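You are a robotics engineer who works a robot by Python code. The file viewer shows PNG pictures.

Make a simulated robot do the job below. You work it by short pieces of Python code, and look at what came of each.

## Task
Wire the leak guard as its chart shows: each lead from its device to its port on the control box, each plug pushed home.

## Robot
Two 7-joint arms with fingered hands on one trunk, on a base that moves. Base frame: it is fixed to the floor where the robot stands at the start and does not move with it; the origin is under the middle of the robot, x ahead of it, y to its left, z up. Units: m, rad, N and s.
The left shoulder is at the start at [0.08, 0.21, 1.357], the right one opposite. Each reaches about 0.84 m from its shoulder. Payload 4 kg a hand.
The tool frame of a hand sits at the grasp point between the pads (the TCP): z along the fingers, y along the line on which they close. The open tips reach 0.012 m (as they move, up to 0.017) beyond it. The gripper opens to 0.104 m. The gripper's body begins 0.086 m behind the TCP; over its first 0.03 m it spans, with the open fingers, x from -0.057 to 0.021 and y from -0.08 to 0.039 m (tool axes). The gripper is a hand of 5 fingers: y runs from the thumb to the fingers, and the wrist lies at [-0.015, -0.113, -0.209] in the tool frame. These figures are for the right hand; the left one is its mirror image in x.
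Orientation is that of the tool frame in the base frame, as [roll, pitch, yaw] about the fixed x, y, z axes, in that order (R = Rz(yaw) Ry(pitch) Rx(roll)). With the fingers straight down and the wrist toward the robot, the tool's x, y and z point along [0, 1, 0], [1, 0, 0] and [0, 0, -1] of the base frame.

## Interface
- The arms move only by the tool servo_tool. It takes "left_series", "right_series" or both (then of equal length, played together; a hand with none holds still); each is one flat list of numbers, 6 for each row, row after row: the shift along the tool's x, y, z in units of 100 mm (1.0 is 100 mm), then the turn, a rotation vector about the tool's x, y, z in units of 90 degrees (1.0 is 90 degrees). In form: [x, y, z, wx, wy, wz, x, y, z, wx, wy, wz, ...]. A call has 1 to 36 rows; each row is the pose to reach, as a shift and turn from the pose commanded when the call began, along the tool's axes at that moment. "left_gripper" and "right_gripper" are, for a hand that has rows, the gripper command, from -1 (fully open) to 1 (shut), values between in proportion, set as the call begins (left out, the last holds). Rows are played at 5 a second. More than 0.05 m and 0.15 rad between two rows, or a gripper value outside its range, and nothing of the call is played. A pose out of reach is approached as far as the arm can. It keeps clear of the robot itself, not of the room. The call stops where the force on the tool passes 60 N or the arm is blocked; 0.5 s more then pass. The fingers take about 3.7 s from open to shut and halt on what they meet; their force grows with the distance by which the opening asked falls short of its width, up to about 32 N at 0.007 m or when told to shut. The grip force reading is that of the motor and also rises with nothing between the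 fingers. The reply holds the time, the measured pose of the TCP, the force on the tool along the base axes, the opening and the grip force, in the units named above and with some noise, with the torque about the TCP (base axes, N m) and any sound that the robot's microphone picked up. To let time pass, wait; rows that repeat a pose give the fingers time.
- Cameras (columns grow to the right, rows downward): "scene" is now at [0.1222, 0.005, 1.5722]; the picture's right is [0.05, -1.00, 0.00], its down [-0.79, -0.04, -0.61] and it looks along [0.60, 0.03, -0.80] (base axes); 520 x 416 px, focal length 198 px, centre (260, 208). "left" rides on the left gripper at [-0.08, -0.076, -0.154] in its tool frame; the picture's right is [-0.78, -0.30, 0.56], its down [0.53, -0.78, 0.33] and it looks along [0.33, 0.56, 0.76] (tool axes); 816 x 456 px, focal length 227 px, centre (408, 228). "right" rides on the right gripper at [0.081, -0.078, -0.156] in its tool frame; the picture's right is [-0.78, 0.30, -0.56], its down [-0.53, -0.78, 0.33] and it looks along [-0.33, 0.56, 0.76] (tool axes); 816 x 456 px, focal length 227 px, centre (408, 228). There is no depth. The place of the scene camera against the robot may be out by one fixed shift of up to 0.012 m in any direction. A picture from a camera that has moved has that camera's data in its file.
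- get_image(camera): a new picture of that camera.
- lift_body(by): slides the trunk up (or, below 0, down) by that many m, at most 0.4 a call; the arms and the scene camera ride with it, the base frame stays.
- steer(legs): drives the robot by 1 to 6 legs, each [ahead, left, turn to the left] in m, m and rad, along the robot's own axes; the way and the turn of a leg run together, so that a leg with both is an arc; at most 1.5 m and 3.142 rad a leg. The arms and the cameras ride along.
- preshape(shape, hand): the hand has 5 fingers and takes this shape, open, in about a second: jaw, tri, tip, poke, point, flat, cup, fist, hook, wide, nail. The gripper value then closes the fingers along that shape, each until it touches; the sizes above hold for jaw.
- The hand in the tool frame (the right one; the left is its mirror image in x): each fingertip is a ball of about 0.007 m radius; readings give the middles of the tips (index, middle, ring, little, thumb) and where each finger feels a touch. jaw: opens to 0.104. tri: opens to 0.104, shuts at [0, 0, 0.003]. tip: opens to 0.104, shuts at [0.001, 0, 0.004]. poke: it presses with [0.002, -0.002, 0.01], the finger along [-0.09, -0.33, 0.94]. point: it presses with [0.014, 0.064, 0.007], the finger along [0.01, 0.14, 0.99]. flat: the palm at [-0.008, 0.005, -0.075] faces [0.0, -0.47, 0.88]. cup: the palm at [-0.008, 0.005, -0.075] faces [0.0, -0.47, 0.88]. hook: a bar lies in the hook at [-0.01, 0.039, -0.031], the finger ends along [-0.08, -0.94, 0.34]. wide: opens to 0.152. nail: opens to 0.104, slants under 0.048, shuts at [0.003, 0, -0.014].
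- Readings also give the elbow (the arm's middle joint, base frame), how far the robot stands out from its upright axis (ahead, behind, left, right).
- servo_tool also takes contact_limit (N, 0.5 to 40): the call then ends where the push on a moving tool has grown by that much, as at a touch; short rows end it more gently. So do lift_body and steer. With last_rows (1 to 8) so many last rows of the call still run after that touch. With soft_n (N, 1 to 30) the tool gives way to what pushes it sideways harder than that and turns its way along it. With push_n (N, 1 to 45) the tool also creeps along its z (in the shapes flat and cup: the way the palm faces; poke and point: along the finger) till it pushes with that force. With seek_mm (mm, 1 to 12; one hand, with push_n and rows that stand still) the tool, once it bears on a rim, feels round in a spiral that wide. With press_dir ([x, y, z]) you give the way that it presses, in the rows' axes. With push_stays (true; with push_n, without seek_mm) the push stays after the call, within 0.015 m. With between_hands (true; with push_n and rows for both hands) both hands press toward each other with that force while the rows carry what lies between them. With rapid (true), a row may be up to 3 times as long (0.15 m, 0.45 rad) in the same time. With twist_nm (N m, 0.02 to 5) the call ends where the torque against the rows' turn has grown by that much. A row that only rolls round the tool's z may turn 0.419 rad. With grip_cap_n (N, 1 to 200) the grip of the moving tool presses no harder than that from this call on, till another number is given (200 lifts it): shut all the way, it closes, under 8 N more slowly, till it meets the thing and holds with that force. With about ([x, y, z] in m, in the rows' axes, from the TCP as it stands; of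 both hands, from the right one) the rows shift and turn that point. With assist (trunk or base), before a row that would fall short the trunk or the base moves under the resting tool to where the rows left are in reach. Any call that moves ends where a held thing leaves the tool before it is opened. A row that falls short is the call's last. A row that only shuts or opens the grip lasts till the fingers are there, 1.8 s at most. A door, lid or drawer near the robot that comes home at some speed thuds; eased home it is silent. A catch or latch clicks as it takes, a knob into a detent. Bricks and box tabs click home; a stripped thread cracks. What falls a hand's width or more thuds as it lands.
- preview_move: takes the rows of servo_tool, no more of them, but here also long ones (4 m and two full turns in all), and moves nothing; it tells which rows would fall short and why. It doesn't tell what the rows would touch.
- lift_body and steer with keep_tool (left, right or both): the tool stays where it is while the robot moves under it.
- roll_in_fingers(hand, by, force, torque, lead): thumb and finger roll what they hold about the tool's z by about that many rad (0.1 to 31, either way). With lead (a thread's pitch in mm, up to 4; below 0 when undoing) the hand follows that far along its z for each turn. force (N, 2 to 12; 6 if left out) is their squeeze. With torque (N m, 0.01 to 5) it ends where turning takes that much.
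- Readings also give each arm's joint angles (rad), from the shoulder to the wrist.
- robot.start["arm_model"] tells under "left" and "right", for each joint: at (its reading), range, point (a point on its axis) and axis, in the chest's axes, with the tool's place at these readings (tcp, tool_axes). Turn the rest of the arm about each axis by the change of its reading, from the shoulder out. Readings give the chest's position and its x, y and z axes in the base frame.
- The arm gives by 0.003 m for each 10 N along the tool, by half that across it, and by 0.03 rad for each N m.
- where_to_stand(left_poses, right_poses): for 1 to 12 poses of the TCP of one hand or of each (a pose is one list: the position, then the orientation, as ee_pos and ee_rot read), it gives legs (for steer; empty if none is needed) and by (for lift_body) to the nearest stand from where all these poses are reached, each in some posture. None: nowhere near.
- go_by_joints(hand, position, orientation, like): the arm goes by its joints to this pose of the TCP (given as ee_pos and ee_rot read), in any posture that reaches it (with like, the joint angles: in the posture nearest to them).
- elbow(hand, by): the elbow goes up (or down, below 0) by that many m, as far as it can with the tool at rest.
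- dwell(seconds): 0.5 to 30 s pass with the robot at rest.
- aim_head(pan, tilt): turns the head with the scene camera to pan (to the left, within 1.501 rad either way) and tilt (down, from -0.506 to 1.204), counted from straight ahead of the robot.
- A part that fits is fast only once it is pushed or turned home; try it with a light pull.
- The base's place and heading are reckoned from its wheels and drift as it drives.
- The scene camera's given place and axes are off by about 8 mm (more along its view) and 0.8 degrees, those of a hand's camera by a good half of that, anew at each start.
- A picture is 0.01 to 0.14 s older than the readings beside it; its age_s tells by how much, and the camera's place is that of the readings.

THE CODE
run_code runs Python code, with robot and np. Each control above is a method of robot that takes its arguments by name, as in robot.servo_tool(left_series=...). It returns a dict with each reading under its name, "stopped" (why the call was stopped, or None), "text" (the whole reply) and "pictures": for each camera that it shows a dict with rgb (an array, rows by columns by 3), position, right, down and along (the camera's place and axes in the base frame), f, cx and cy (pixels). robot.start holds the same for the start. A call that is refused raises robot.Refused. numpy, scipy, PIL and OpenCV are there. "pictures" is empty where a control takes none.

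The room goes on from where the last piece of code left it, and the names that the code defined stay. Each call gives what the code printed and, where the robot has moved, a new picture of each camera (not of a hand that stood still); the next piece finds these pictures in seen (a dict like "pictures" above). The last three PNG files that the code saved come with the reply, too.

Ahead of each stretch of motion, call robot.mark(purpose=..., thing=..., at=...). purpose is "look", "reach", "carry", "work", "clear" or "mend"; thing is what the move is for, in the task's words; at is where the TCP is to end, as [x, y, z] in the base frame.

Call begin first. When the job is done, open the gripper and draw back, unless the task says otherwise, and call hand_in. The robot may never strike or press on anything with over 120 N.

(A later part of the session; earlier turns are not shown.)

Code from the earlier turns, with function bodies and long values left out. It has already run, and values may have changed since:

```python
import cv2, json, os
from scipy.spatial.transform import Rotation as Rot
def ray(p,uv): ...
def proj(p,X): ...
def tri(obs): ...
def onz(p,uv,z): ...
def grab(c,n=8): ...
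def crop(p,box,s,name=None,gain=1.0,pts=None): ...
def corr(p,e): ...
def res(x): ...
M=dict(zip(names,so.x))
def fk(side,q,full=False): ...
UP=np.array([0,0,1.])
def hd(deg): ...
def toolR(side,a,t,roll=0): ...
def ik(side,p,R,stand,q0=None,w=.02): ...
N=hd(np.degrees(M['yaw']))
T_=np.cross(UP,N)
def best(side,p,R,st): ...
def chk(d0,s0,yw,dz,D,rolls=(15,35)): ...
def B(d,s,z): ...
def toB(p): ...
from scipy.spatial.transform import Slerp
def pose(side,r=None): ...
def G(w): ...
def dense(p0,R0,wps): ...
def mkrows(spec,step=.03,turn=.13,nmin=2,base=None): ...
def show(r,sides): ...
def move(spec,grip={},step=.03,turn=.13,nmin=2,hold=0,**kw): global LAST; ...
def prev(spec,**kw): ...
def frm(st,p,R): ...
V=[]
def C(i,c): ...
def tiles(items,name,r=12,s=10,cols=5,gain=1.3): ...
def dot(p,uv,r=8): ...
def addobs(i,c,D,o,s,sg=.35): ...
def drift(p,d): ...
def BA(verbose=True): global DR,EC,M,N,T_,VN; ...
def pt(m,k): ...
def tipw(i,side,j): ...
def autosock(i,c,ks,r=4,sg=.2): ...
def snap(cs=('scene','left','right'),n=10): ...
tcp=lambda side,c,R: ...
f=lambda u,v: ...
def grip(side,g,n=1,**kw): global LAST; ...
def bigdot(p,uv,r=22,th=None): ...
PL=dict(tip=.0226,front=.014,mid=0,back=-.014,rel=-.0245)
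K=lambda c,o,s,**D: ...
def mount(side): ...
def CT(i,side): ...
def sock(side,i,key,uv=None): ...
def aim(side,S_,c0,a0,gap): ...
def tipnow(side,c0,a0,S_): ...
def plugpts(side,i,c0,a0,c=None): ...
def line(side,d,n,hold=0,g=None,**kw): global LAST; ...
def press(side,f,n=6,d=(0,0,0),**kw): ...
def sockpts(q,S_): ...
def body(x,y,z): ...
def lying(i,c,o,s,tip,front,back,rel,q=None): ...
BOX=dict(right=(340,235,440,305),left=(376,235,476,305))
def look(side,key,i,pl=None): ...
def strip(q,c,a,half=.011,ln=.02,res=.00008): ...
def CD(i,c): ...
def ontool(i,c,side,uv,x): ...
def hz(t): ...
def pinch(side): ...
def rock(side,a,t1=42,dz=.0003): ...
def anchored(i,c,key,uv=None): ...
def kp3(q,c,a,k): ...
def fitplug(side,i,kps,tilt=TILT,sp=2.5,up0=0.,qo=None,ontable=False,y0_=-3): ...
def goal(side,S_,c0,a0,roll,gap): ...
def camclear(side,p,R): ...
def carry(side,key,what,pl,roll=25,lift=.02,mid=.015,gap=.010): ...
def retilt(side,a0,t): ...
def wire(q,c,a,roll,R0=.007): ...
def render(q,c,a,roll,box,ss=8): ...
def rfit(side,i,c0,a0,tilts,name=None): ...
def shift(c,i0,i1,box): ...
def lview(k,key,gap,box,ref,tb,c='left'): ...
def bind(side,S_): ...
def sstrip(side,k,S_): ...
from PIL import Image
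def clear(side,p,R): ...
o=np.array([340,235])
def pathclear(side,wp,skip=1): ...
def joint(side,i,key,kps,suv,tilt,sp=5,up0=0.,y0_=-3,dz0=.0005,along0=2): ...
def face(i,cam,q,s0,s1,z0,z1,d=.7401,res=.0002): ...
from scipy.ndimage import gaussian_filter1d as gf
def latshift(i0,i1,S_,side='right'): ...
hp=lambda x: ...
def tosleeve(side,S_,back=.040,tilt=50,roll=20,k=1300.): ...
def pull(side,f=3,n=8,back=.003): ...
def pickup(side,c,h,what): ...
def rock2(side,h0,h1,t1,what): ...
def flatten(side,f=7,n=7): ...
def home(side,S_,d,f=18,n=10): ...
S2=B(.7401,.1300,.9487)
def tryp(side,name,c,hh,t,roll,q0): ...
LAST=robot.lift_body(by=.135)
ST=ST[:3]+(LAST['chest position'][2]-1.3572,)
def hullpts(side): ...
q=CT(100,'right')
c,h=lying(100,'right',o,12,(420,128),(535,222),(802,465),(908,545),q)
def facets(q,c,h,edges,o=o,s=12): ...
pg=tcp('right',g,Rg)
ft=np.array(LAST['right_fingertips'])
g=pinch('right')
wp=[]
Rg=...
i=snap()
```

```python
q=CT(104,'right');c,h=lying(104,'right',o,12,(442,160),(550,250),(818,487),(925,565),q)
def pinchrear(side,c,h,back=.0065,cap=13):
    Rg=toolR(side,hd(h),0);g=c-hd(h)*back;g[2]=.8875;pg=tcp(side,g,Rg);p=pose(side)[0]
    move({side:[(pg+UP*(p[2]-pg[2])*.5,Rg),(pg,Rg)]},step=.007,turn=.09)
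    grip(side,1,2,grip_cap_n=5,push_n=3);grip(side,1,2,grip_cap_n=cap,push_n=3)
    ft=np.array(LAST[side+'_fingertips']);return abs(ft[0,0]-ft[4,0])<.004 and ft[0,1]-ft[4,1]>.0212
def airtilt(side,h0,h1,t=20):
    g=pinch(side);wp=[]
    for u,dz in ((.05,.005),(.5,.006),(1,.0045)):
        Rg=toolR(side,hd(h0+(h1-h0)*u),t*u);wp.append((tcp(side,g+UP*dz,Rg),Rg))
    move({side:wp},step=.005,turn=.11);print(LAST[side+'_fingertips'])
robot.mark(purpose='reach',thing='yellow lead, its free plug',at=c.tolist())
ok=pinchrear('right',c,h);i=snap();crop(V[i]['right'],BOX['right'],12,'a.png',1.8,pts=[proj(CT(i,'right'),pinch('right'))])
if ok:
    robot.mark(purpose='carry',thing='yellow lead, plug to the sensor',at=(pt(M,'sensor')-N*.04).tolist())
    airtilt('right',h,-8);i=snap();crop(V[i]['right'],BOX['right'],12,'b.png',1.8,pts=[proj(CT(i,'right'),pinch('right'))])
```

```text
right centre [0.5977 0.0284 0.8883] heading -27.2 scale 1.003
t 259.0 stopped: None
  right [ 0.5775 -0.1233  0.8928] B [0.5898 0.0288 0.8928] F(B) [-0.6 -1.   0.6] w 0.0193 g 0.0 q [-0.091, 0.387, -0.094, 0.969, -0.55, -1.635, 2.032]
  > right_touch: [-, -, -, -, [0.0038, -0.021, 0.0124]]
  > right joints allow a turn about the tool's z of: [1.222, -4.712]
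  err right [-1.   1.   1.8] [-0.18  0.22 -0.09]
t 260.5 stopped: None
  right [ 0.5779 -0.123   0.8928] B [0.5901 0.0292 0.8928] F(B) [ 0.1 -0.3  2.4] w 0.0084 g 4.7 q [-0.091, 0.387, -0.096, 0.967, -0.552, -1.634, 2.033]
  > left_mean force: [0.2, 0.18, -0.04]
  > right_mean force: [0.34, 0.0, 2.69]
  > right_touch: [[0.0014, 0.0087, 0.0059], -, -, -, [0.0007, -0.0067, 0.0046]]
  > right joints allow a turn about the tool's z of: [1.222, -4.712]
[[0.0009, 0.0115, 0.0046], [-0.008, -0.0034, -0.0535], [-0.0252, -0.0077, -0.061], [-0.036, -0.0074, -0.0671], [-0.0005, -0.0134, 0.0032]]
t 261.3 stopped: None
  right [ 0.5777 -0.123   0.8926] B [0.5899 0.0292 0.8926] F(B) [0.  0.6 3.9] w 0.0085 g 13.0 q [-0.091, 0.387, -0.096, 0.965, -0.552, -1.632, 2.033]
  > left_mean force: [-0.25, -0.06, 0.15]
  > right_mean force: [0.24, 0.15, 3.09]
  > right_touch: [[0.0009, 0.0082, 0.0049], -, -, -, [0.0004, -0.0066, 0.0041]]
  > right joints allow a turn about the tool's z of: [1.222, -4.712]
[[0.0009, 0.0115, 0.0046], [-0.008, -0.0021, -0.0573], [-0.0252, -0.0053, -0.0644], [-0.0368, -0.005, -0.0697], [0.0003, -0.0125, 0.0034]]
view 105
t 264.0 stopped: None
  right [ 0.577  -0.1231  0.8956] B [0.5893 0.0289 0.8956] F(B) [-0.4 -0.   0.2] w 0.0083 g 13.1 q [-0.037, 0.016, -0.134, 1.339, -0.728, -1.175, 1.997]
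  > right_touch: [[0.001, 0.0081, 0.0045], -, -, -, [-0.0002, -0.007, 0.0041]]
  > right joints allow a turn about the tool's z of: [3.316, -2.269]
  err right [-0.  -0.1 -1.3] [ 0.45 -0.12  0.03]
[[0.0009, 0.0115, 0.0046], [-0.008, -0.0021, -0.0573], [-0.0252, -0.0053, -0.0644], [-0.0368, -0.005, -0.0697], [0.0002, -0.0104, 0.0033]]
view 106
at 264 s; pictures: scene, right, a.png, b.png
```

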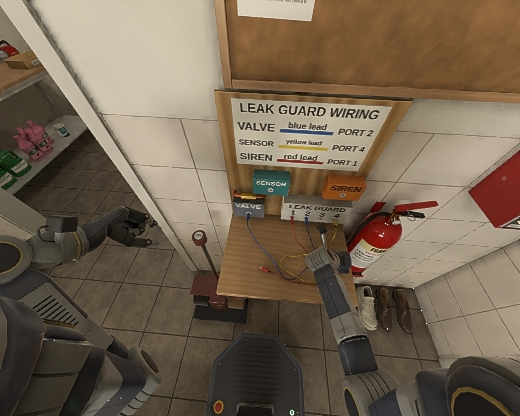

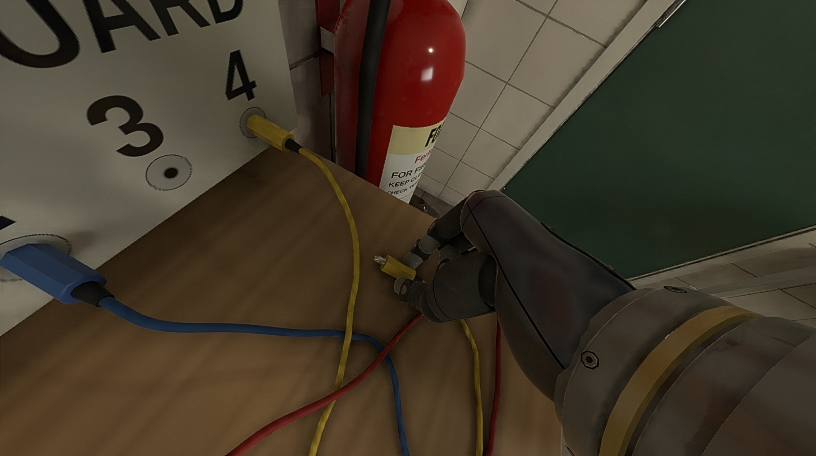

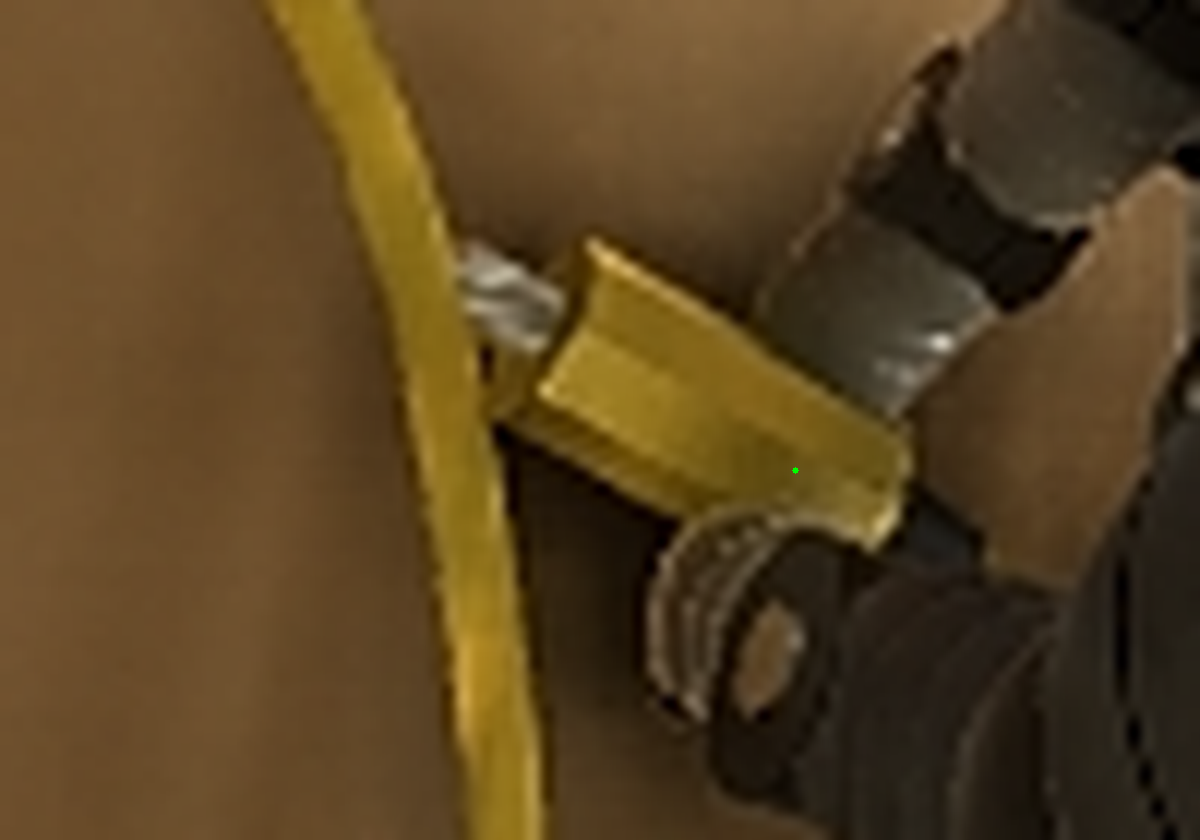

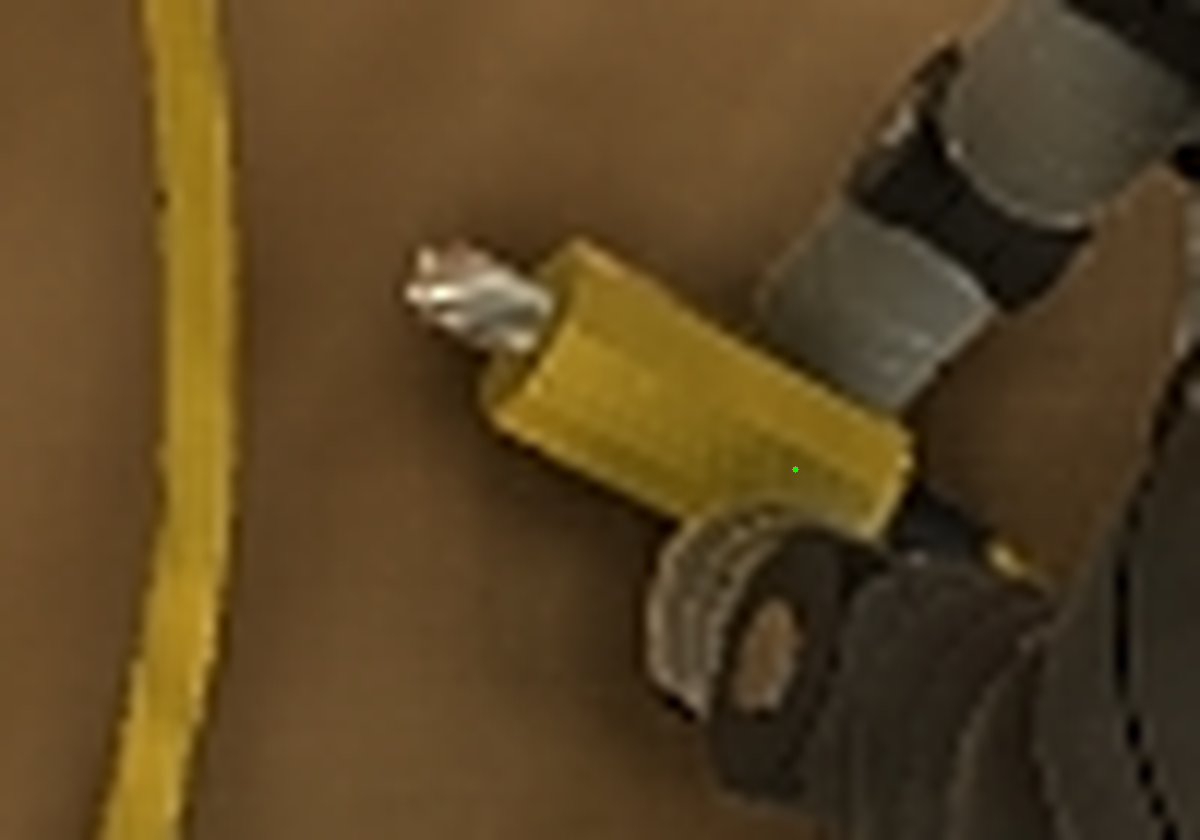

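```python
def tailrock(side,hh,t0,t1,f=5.5):
    g=pinch(side);p,R=pose(side);wp=[]
    for u,dz in ((.08,-.002),(.5,-.0028),(1,-.0028)):
        Rg=toolR(side,hd(hh),t0+(t1-t0)*u);wp.append((tcp(side,g+UP*dz,Rg),Rg))
    r=prev({side:wp},turn=.09)
    if r['text'].startswith('every row'):
        move({side:wp},step=.003,turn=.09,push_n=f,press_dir=(R.T@-UP).tolist());print(LAST[side+'_fingertips'],toB(np.array(LAST[side+'_moment'])))
    i=snap();crop(V[i][side],BOX[side],12,'a.png',1.8,pts=[proj(CT(i,side),pinch(side))]);return i
i=tailrock('right',-8,20,48);crop(V[i]['left'],(560,250,640,320),13,'b.png',1.5)
```

```text
7 rows: every row is in reach
right fingertips at the last pose, as now bent (base frame): [[0.578, -0.136, 0.889], [0.528, -0.115, 0.924], [0.513, -0.11, 0.916], [0.501, -0.109, 0.91], [0.58, -0.114, 0.889]]
t 266.1 stopped: None
  right [ 0.5764 -0.1234  0.891 ] B [0.5888 0.0285 0.891 ] F(B) [-0.6  0.2  3.4] w 0.0084 g 12.8 q [-0.051, -0.182, -0.115, 1.269, -1.269, -0.754, 2.775]
  > right_touch: [[0.0008, 0.007, 0.0038], -, -, -, [0.0008, -0.0056, 0.0036]]
  > right joints allow a turn about the tool's z of: [2.094, -0.524]
  err right [ 0.8 -0.5 -0.9] [-0.21  0.02  0.14]
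[[0.0009, 0.0115, 0.0046], [-0.0078, -0.0015, -0.0589], [-0.0252, -0.0053, -0.0644], [-0.0371, -0.0054, -0.0709], [0.0012, -0.0111, 0.0033]] [-0.0154  0.058   0.02  ]
view 107
at 266 s; pictures: scene, right, a.png, b.png
```

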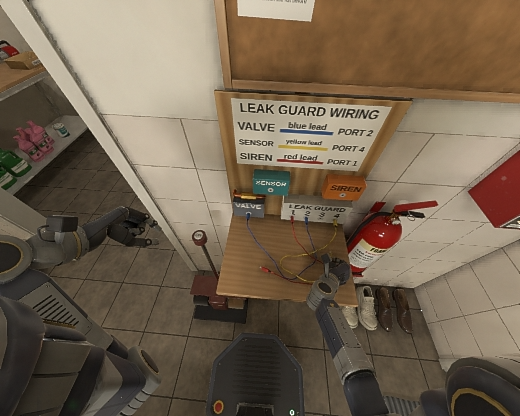

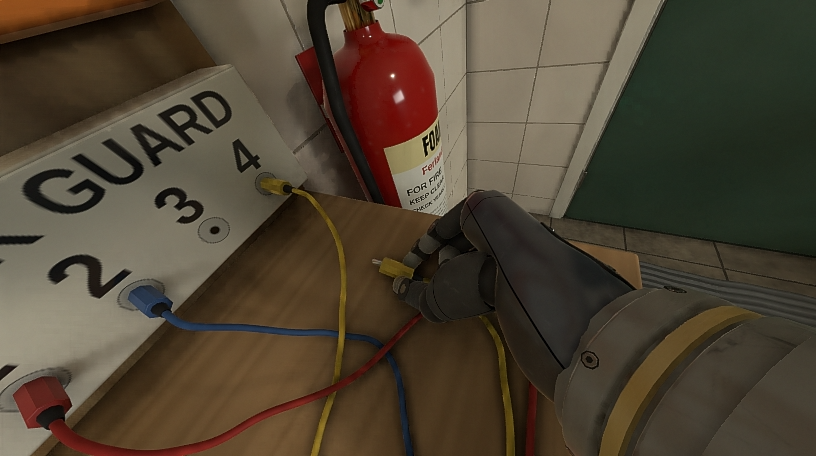

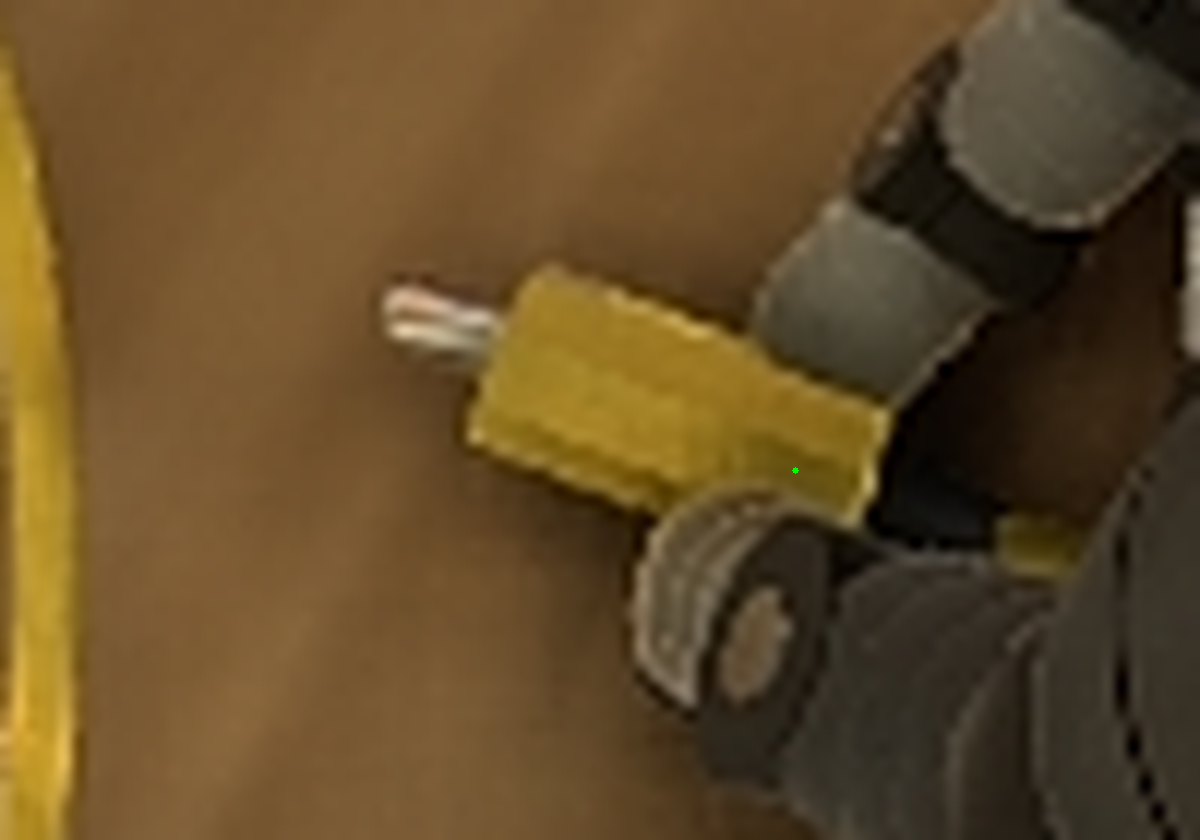

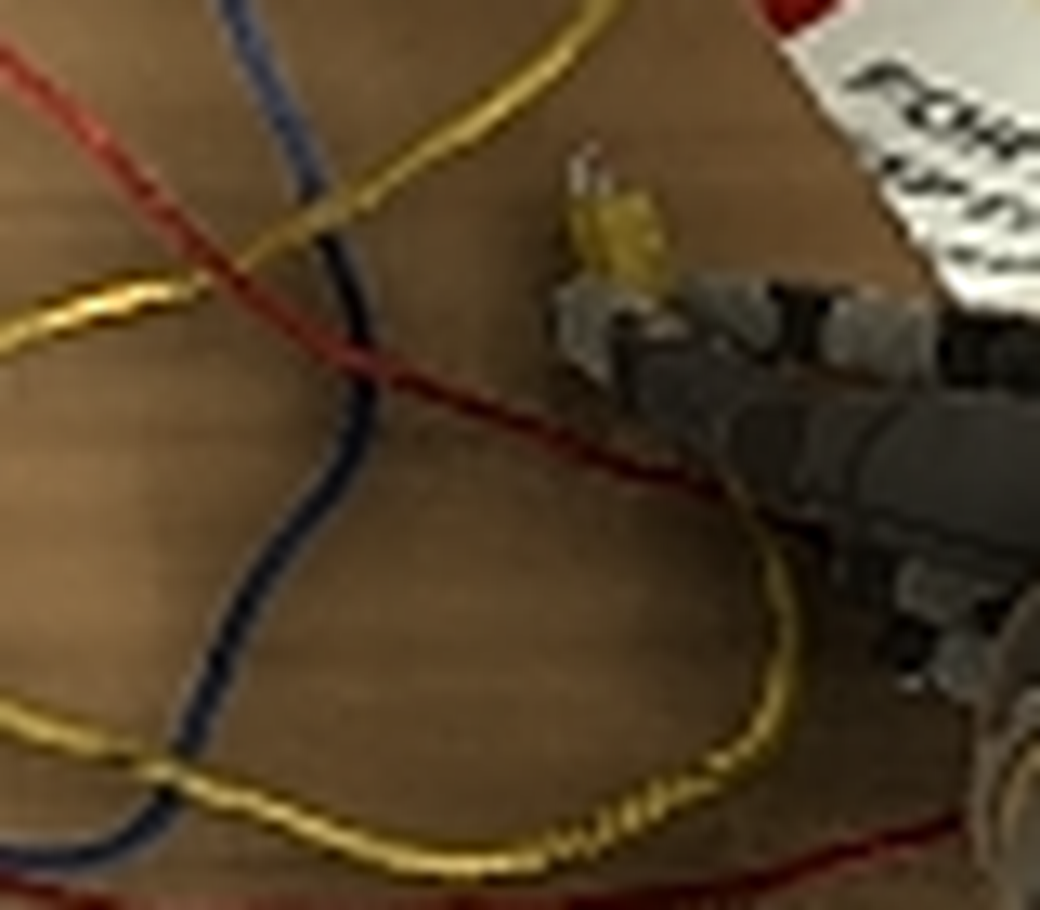

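```python
kp=K('right',o,12,tip=(383,305),front=(505,350),back=(858,475),rel=(1000,535))
pl=fitplug('right',107,kp,tilt=30,sp=6,ontable=True)
t_=np.degrees(np.arctan2(pl[1][2],pl[1][0]))-5
pl=(pl[0],retilt('right',pl[1],t_))
pre,Ri=goal('right',pt(M,'sensor')+UP*.001+T_*.0015,pl[0],retilt('right',pl[1],max(t_,28)),20,.011);print(clear('right',pre+N*.016,Ri))
p,R=pose('right');Rm=Slerp([0,1],Rot.from_matrix([R,Ri]))
wp=[(p+UP*.03,Rm(.05).as_matrix()),(B(.62,.16,1.03),Rm(.6).as_matrix()),(pre-N*.022-T_*.008,Rm(.97).as_matrix()),(pre,Ri)]
cl=pathclear('right',wp);r=prev({'right':wp},step=.026,turn=.11)
if cl>=3 and r['text'].startswith('every row'):
    robot.mark(purpose='carry',thing='yellow lead, plug to the sensor',at=pre.tolist())
    move({'right':wp},step=.026,turn=.11);i=snap();print(LAST['right_fingertips']);look('right','sensor',i,pl)
    crop(V[i]['left'],(440,120,700,360),4,'c.png',1.4)
```

```text
plug along,side,up mm; yaw,pitch deg [ 9.2  1.3 -0.   2.8 -2.6] +- [0.2 0.3 0.6 1.  2.1] rel tilt 32.6 res [ 0.1  0.  -0.8 -0.4  0.7  1.3 -0.  -0.9 -0.2]
  centre [0.6    0.0303 0.8915] dir [0.9616 0.0696 0.2654]
{'control': (73, 18), 'valve': (82, 18), 'sensor': (15, 17), 'siren': (136, 15), 'board': (56, 21)}
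path clearance mm {'control': (80, 18), 'valve': (89, 18), 'sensor': (31, 17), 'siren': (115, 17), 'board': (72, 21)}
21 rows: every row is in reach
right fingertips at the last pose, as now bent (base frame): [[0.745, 0.089, 1.1], [0.706, 0.092, 1.152], [0.689, 0.1, 1.15], [0.676, 0.103, 1.149], [0.748, 0.109, 1.108]]
t 271.3 stopped: None
  right [0.7437 0.0994 1.1058] B [0.6934 0.2867 1.1058] F(B) [-0.   0.1  0.1] w 0.0062 g 13.3 q [-0.396, 0.672, -0.304, 1.29, -0.337, -1.784, 2.347]
  > right_touch: [[-0.0002, 0.0061, 0.0042], -, -, -, [0.0005, -0.0062, 0.0043]]
  > right joints allow a turn about the tool's z of: [1.92, -6.283]
  err right [-1.2 -0.4 -1.1] [ 0.09 -0.14 -0.14]
view 108
[[0.0009, 0.0115, 0.0046], [-0.0087, -0.0028, -0.0588], [-0.0252, -0.0053, -0.0644], [-0.0371, -0.0054, -0.0709], [0.0006, -0.0129, 0.0037]]
other box (490, 140, 560, 210)
at 271 s; pictures: scene, right, a.png, b.png, c.png
```

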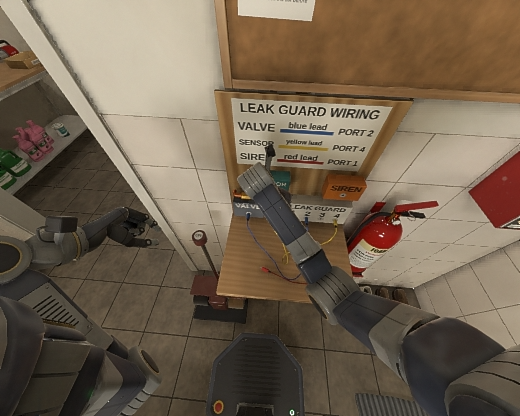

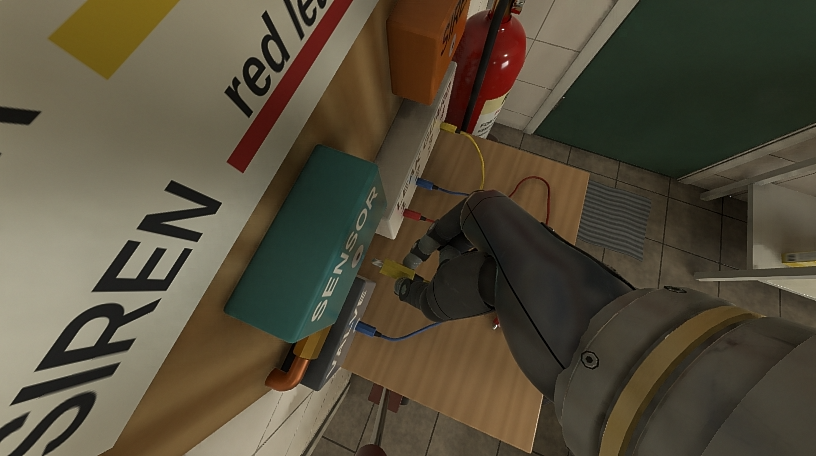

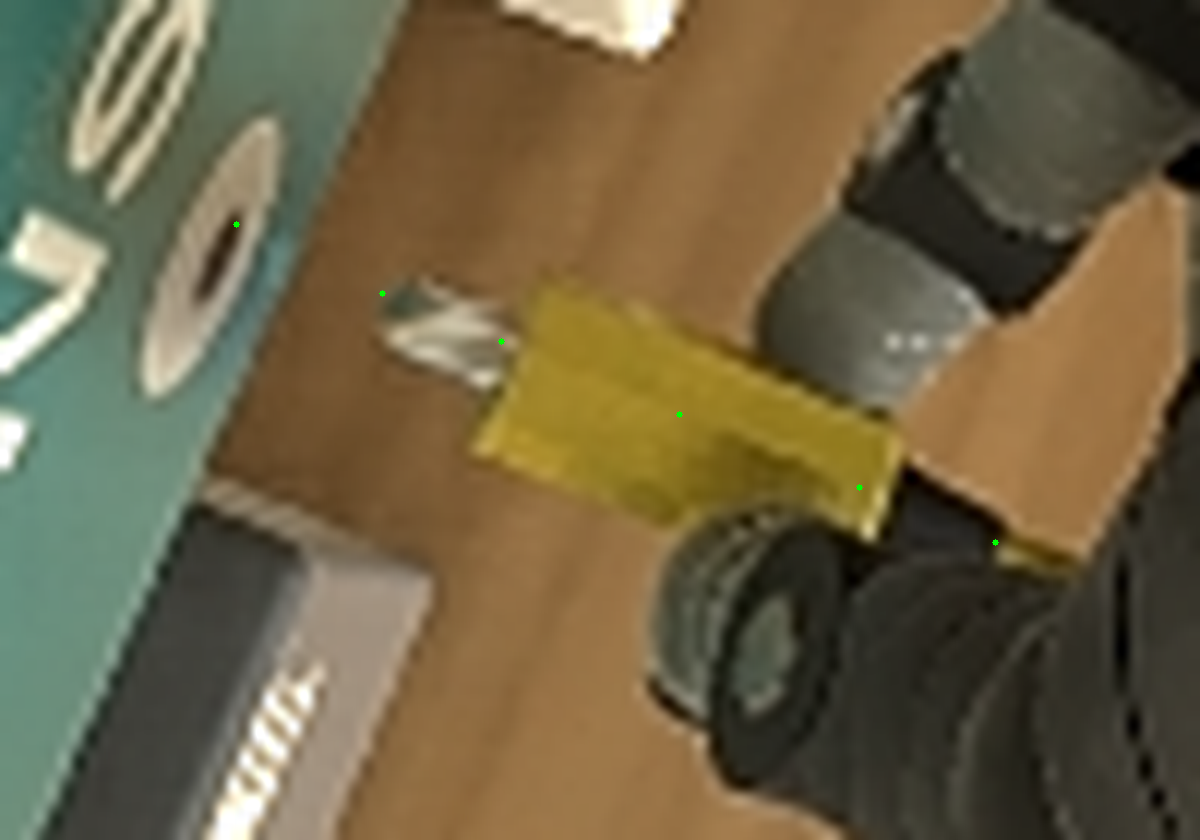

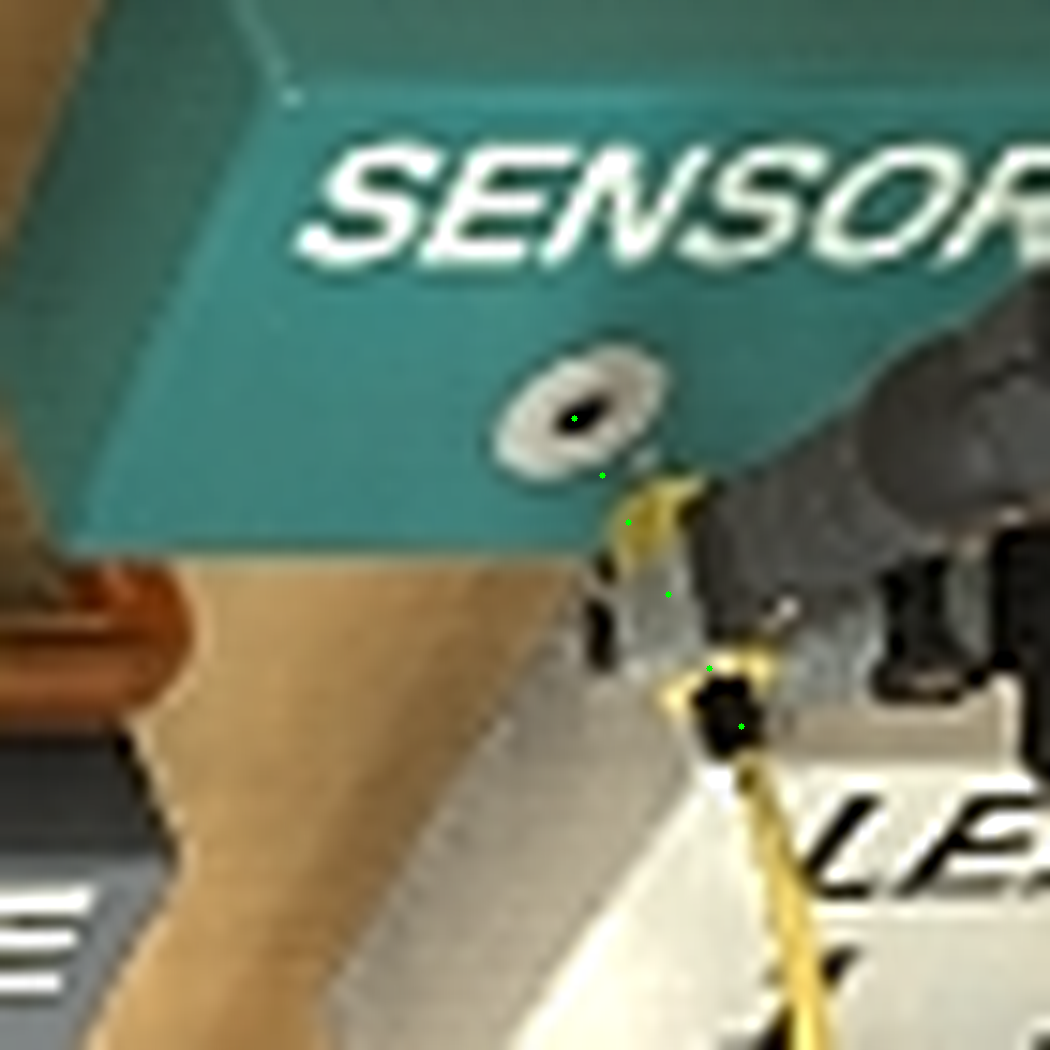

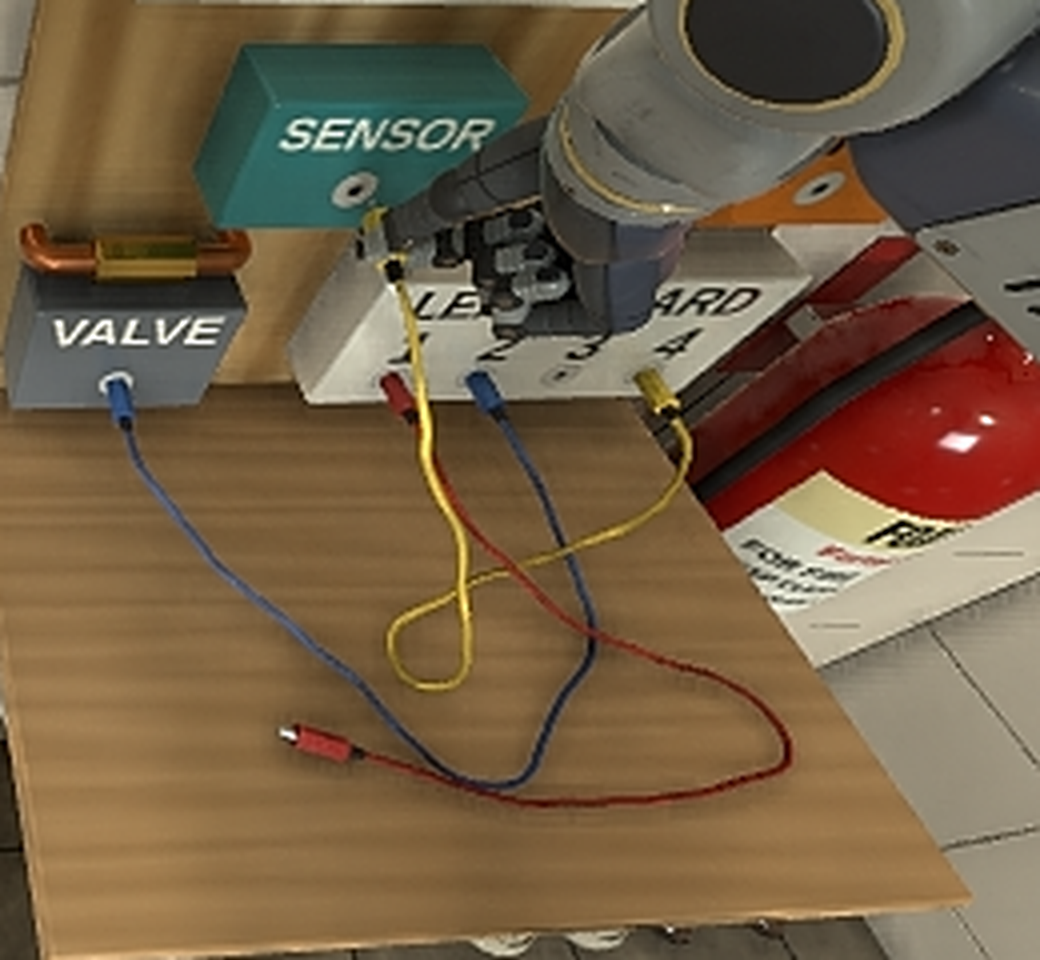

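```python
ol=np.array([490,140])
kp=K('right',o,12,tip=(385,305),front=(510,360),back=(868,495),rel=(995,555))+K('left',ol,15,tip=(635,452),front=(655,510),back=(720,690),rel=(740,755))
pl,S=joint('right',108,'sensor',kp,{'right':np.array([217,261])/12+o,'left':np.array([580,415])/15+ol},20,sp=6,dz0=.001,along0=8.5,y0_=0)
Image.fromarray(np.hstack([sstrip('right',108,S),sstrip('left',108,S)])).save('a.png')
print(toB(pinch('right')))
for t in (14,16,18,20):
    pr,Ri=aim('right',S,pl[0],retilt('right',pl[1],t),-.006);print(t,clear('right',pr,Ri),np.round(ik('right',pr,Ri,ST,LAST['right_joint angles'])[0],2))
```

```text
plug along,side,up; yaw,pitch [ 8.1  0.1 -0.7 -2.1  3.3] +- [0.2 0.3 0.6 0.7 1.3] rel tilt 16.7 res [-0.2  0.4 -0.4 -0.8 -0.4  1.2  0.6 -0.6  0.6  0.2  0.5  0.2 -0.1 -0.3  0.4  0.3]
socket [0.7395 0.291  1.1048] tip-socket [-13.5  -1.2   4.4] +- [0.3 0.3 0.9] dir [0.9767 0.0106 0.2143]
[0.6949 0.2894 1.1035]
14 {'control': (75, 18), 'valve': (83, 18), 'sensor': (11, 17), 'siren': (133, 15), 'board': (-1, 20)} [-0.4   0.91 -0.21  0.95 -0.2  -1.86  2.22]
16 {'control': (75, 18), 'valve': (83, 18), 'sensor': (12, 17), 'siren': (134, 15), 'board': (6, 20)} [-0.4   0.89 -0.22  0.98 -0.21 -1.86  2.24]
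18 {'control': (75, 18), 'valve': (83, 18), 'sensor': (13, 17), 'siren': (134, 15), 'board': (13, 20)} [-0.4   0.87 -0.23  1.01 -0.23 -1.84  2.27]
20 {'control': (75, 18), 'valve': (83, 18), 'sensor': (13, 17), 'siren': (135, 15), 'board': (21, 20)} [-0.4   0.85 -0.24  1.04 -0.24 -1.83  2.3 ]
at 271 s; pictures: a.png
```

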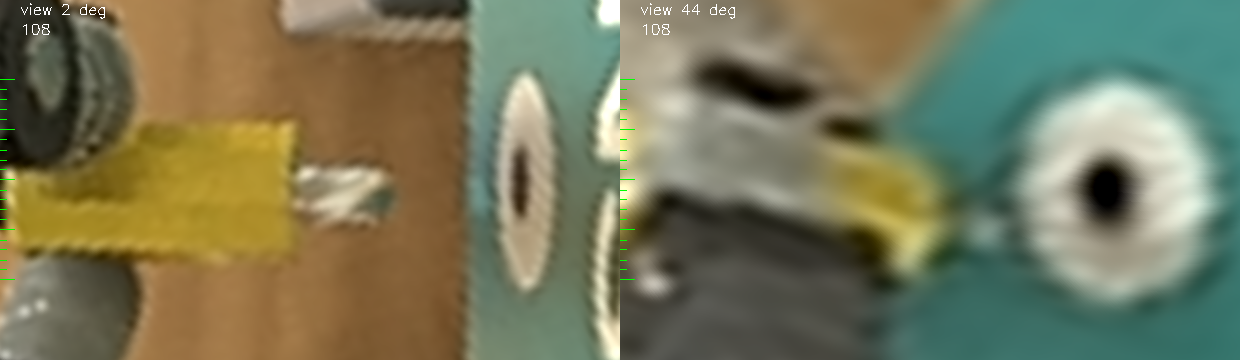

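```python
Sg=S-UP*.0008
pg,Rg=aim('right',Sg,pl[0],retilt('right',pl[1],18.5),.004);pg=Sg-N*.004-Rg@(pl[0]+pl[1]*PL['tip']);print(clear('right',pg+N*.011,Rg))
move({'right':[(pg,Rg)]},step=.006,turn=.07);i=snap();tipnow('right',*pl,Sg);look('right','sensor',i,pl)
Image.fromarray(np.hstack([sstrip('right',i,S),sstrip('left',i,S)])).save('c.png')
```

```text
{'control': (73, 18), 'valve': (81, 18), 'sensor': (12, 17), 'siren': (135, 15), 'board': (14, 20)}
t 272.5 stopped: None
  right [0.7531 0.0979 1.1065] B [0.7029 0.2877 1.1065] F(B) [0.6 0.2 0. ] w 0.0062 g 12.8 q [-0.41, 0.831, -0.237, 1.084, -0.241, -1.873, 2.281]
  > right_touch: [[-0.0002, 0.0078, 0.0053], -, -, -, [0.0001, -0.0057, 0.004]]
  > right joints allow a turn about the tool's z of: [1.047, -5.411]
  err right [-0.1 -0.9 -0.3] [-0.33 -0.06  0.12]
view 109
tip - socket (d,s,z) mm [-3.9 -0.8 -0.2] dir [ 0.9995 -0.0083  0.0314]
other box (490, 140, 560, 210)
at 273 s; pictures: scene, right, a.png, b.png, c.png
```

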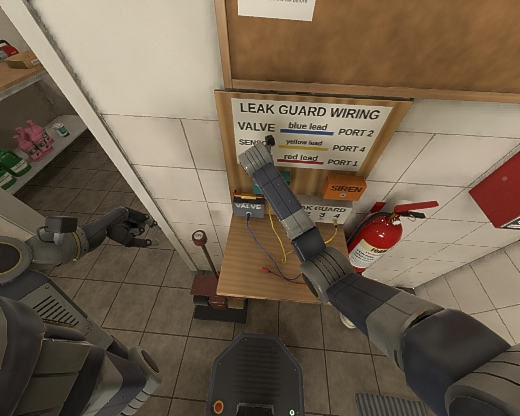

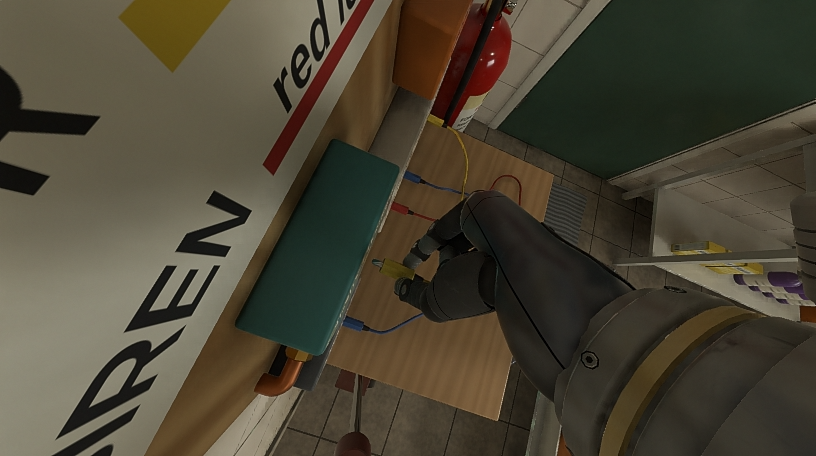

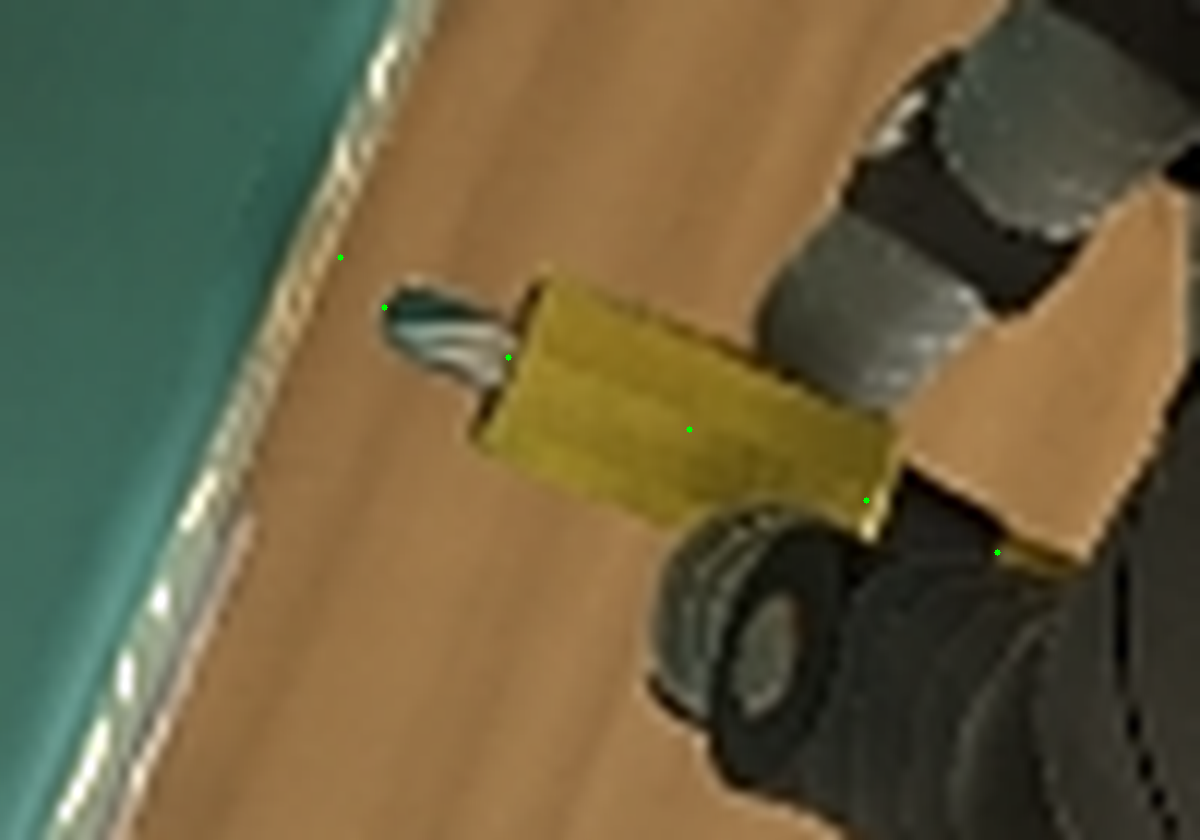

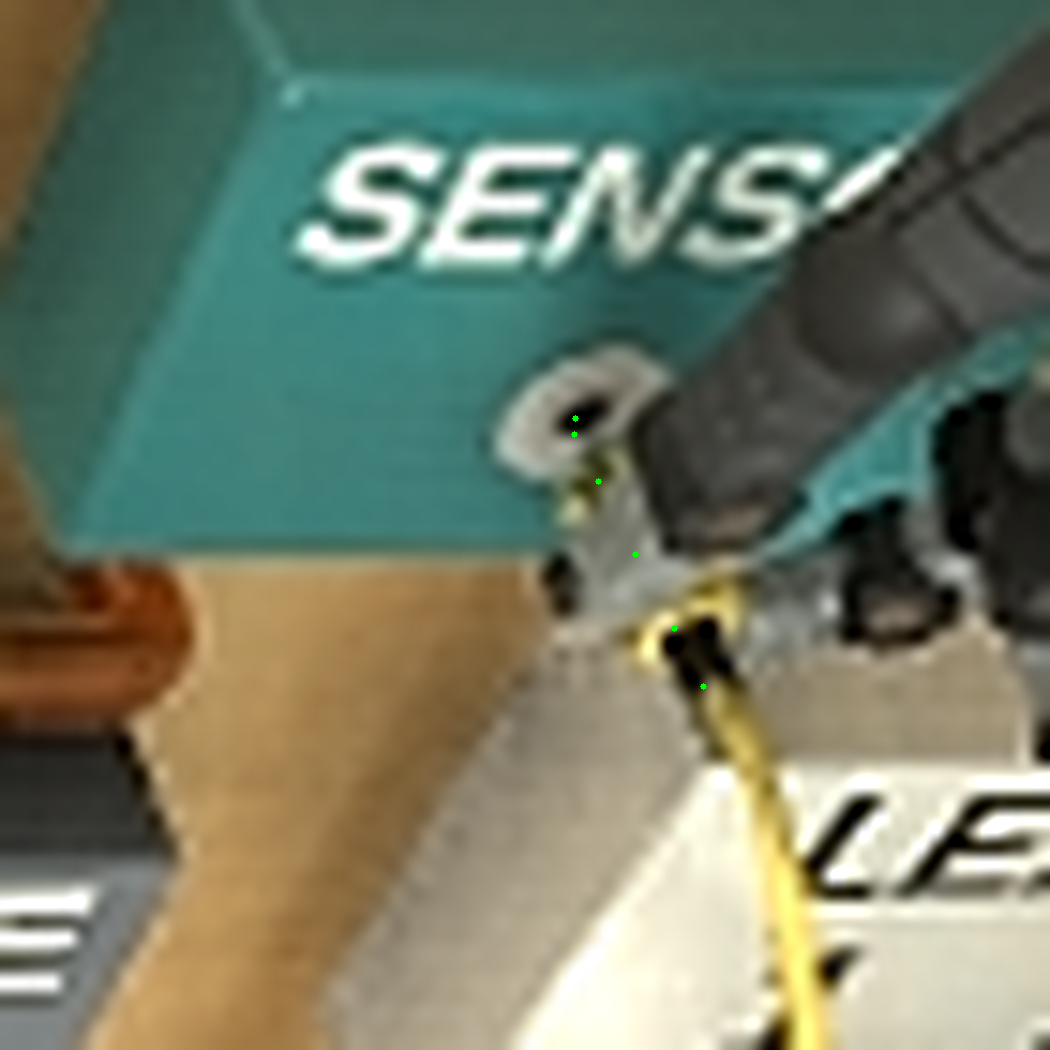

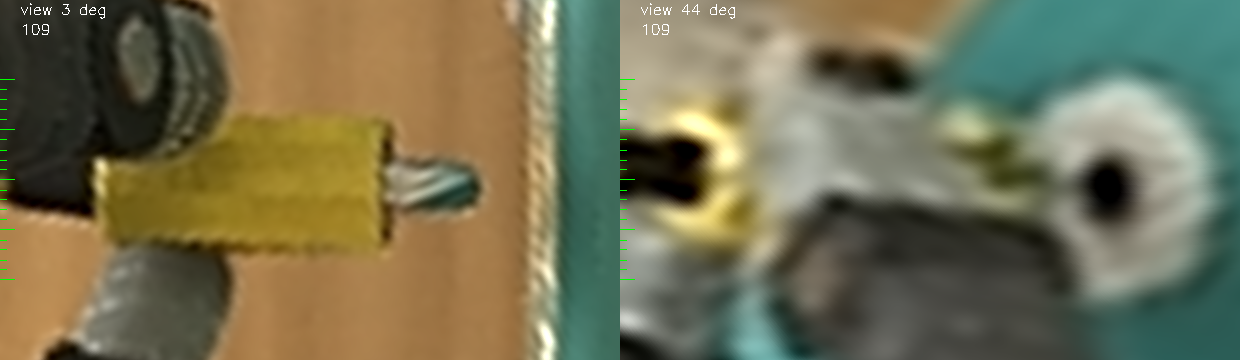

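```python
def boxmid(i,S_,zt=1.154,side='right',ch=lambda I:I[...,1]-I[...,0]):
    q=CT(i,side);b=toB(S_);ss=np.arange(-.085,.085,.0002);dd=np.arange(.755,.775,.001);L,D=np.meshgrid(ss+b[1],dd)
    v=D[...,None]*N+L[...,None]*T_+zt*UP-np.array(q['position']);z=v@np.array(q['along'])
    u=q['cx']+q['f']*(v@np.array(q['right']))/z-.5;w=q['cy']+q['f']*(v@np.array(q['down']))/z-.5
    P=ch(cv2.remap(np.asarray(V[i][side]['rgb'],np.float32),u.astype(np.float32),w.astype(np.float32),cv2.INTER_CUBIC)).mean(0);g=gf(P,4,order=1)
    e0=ss[:200][g[:200].argmax()];e1=ss[-200:][g[-200:].argmin()];cb=toB(np.array(q['position']));k=(cb[2]-b[2])/(cb[2]-zt)
    print(i,'edges',round(e0*1000,1),round(e1*1000,1),'mid',round((e0+e1)*500,2),'width',round((e1-e0)*1000,1),'k',round(k,2),'cam',cb)
boxmid(108,S);boxmid(109,S)
for k,kp_,su in ((108,[(655,510),(720,690),(740,755)],(580,415)),(109,[(602,482),(686,632),(715,690)],(582,415))):
    p,R=pose('right',V[k]['r']);q=C(k,'left');off=np.array(su)/15+ol-proj(q,S)
    print(k,[np.round(np.array(u)/15+ol-off-proj(q,p+R@(pl[0]+pl[1]*PL[n])),2) for u,n in zip(kp_,('front','back','rel'))])
print('px per mm d,s,z',[np.round(proj(q,S+e*.001)-proj(q,S),2) for e in (N,T_,UP)])
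Image.fromarray(np.vstack([np.hstack([sstrip('right',k,X),sstrip('left',k,X)]) for k,X in ((109,S),(60,S2),(61,S2),(62,S2))])).save('c.png')
```

```text
108 edges -64.6 64.0 mid -0.3 width 128.6 k 1.33 cam [0.6892 0.2988 1.3029]
109 edges -65.8 62.6 mid -1.6 width 128.4 k 1.34 cam [0.7352 0.3005 1.301 ]
108 [array([-0.37, -0.13]), array([-0.07,  0.09]), array([-0.3 , -0.15])]
109 [array([-1.17, -0.33]), array([-0.6 , -0.12]), array([-0.65, -0.11])]
px per mm d,s,z [array([-0.18, -0.31]), array([-0.47,  0.  ]), array([ 0.23, -0.39])]
at 273 s; pictures: c.png
```

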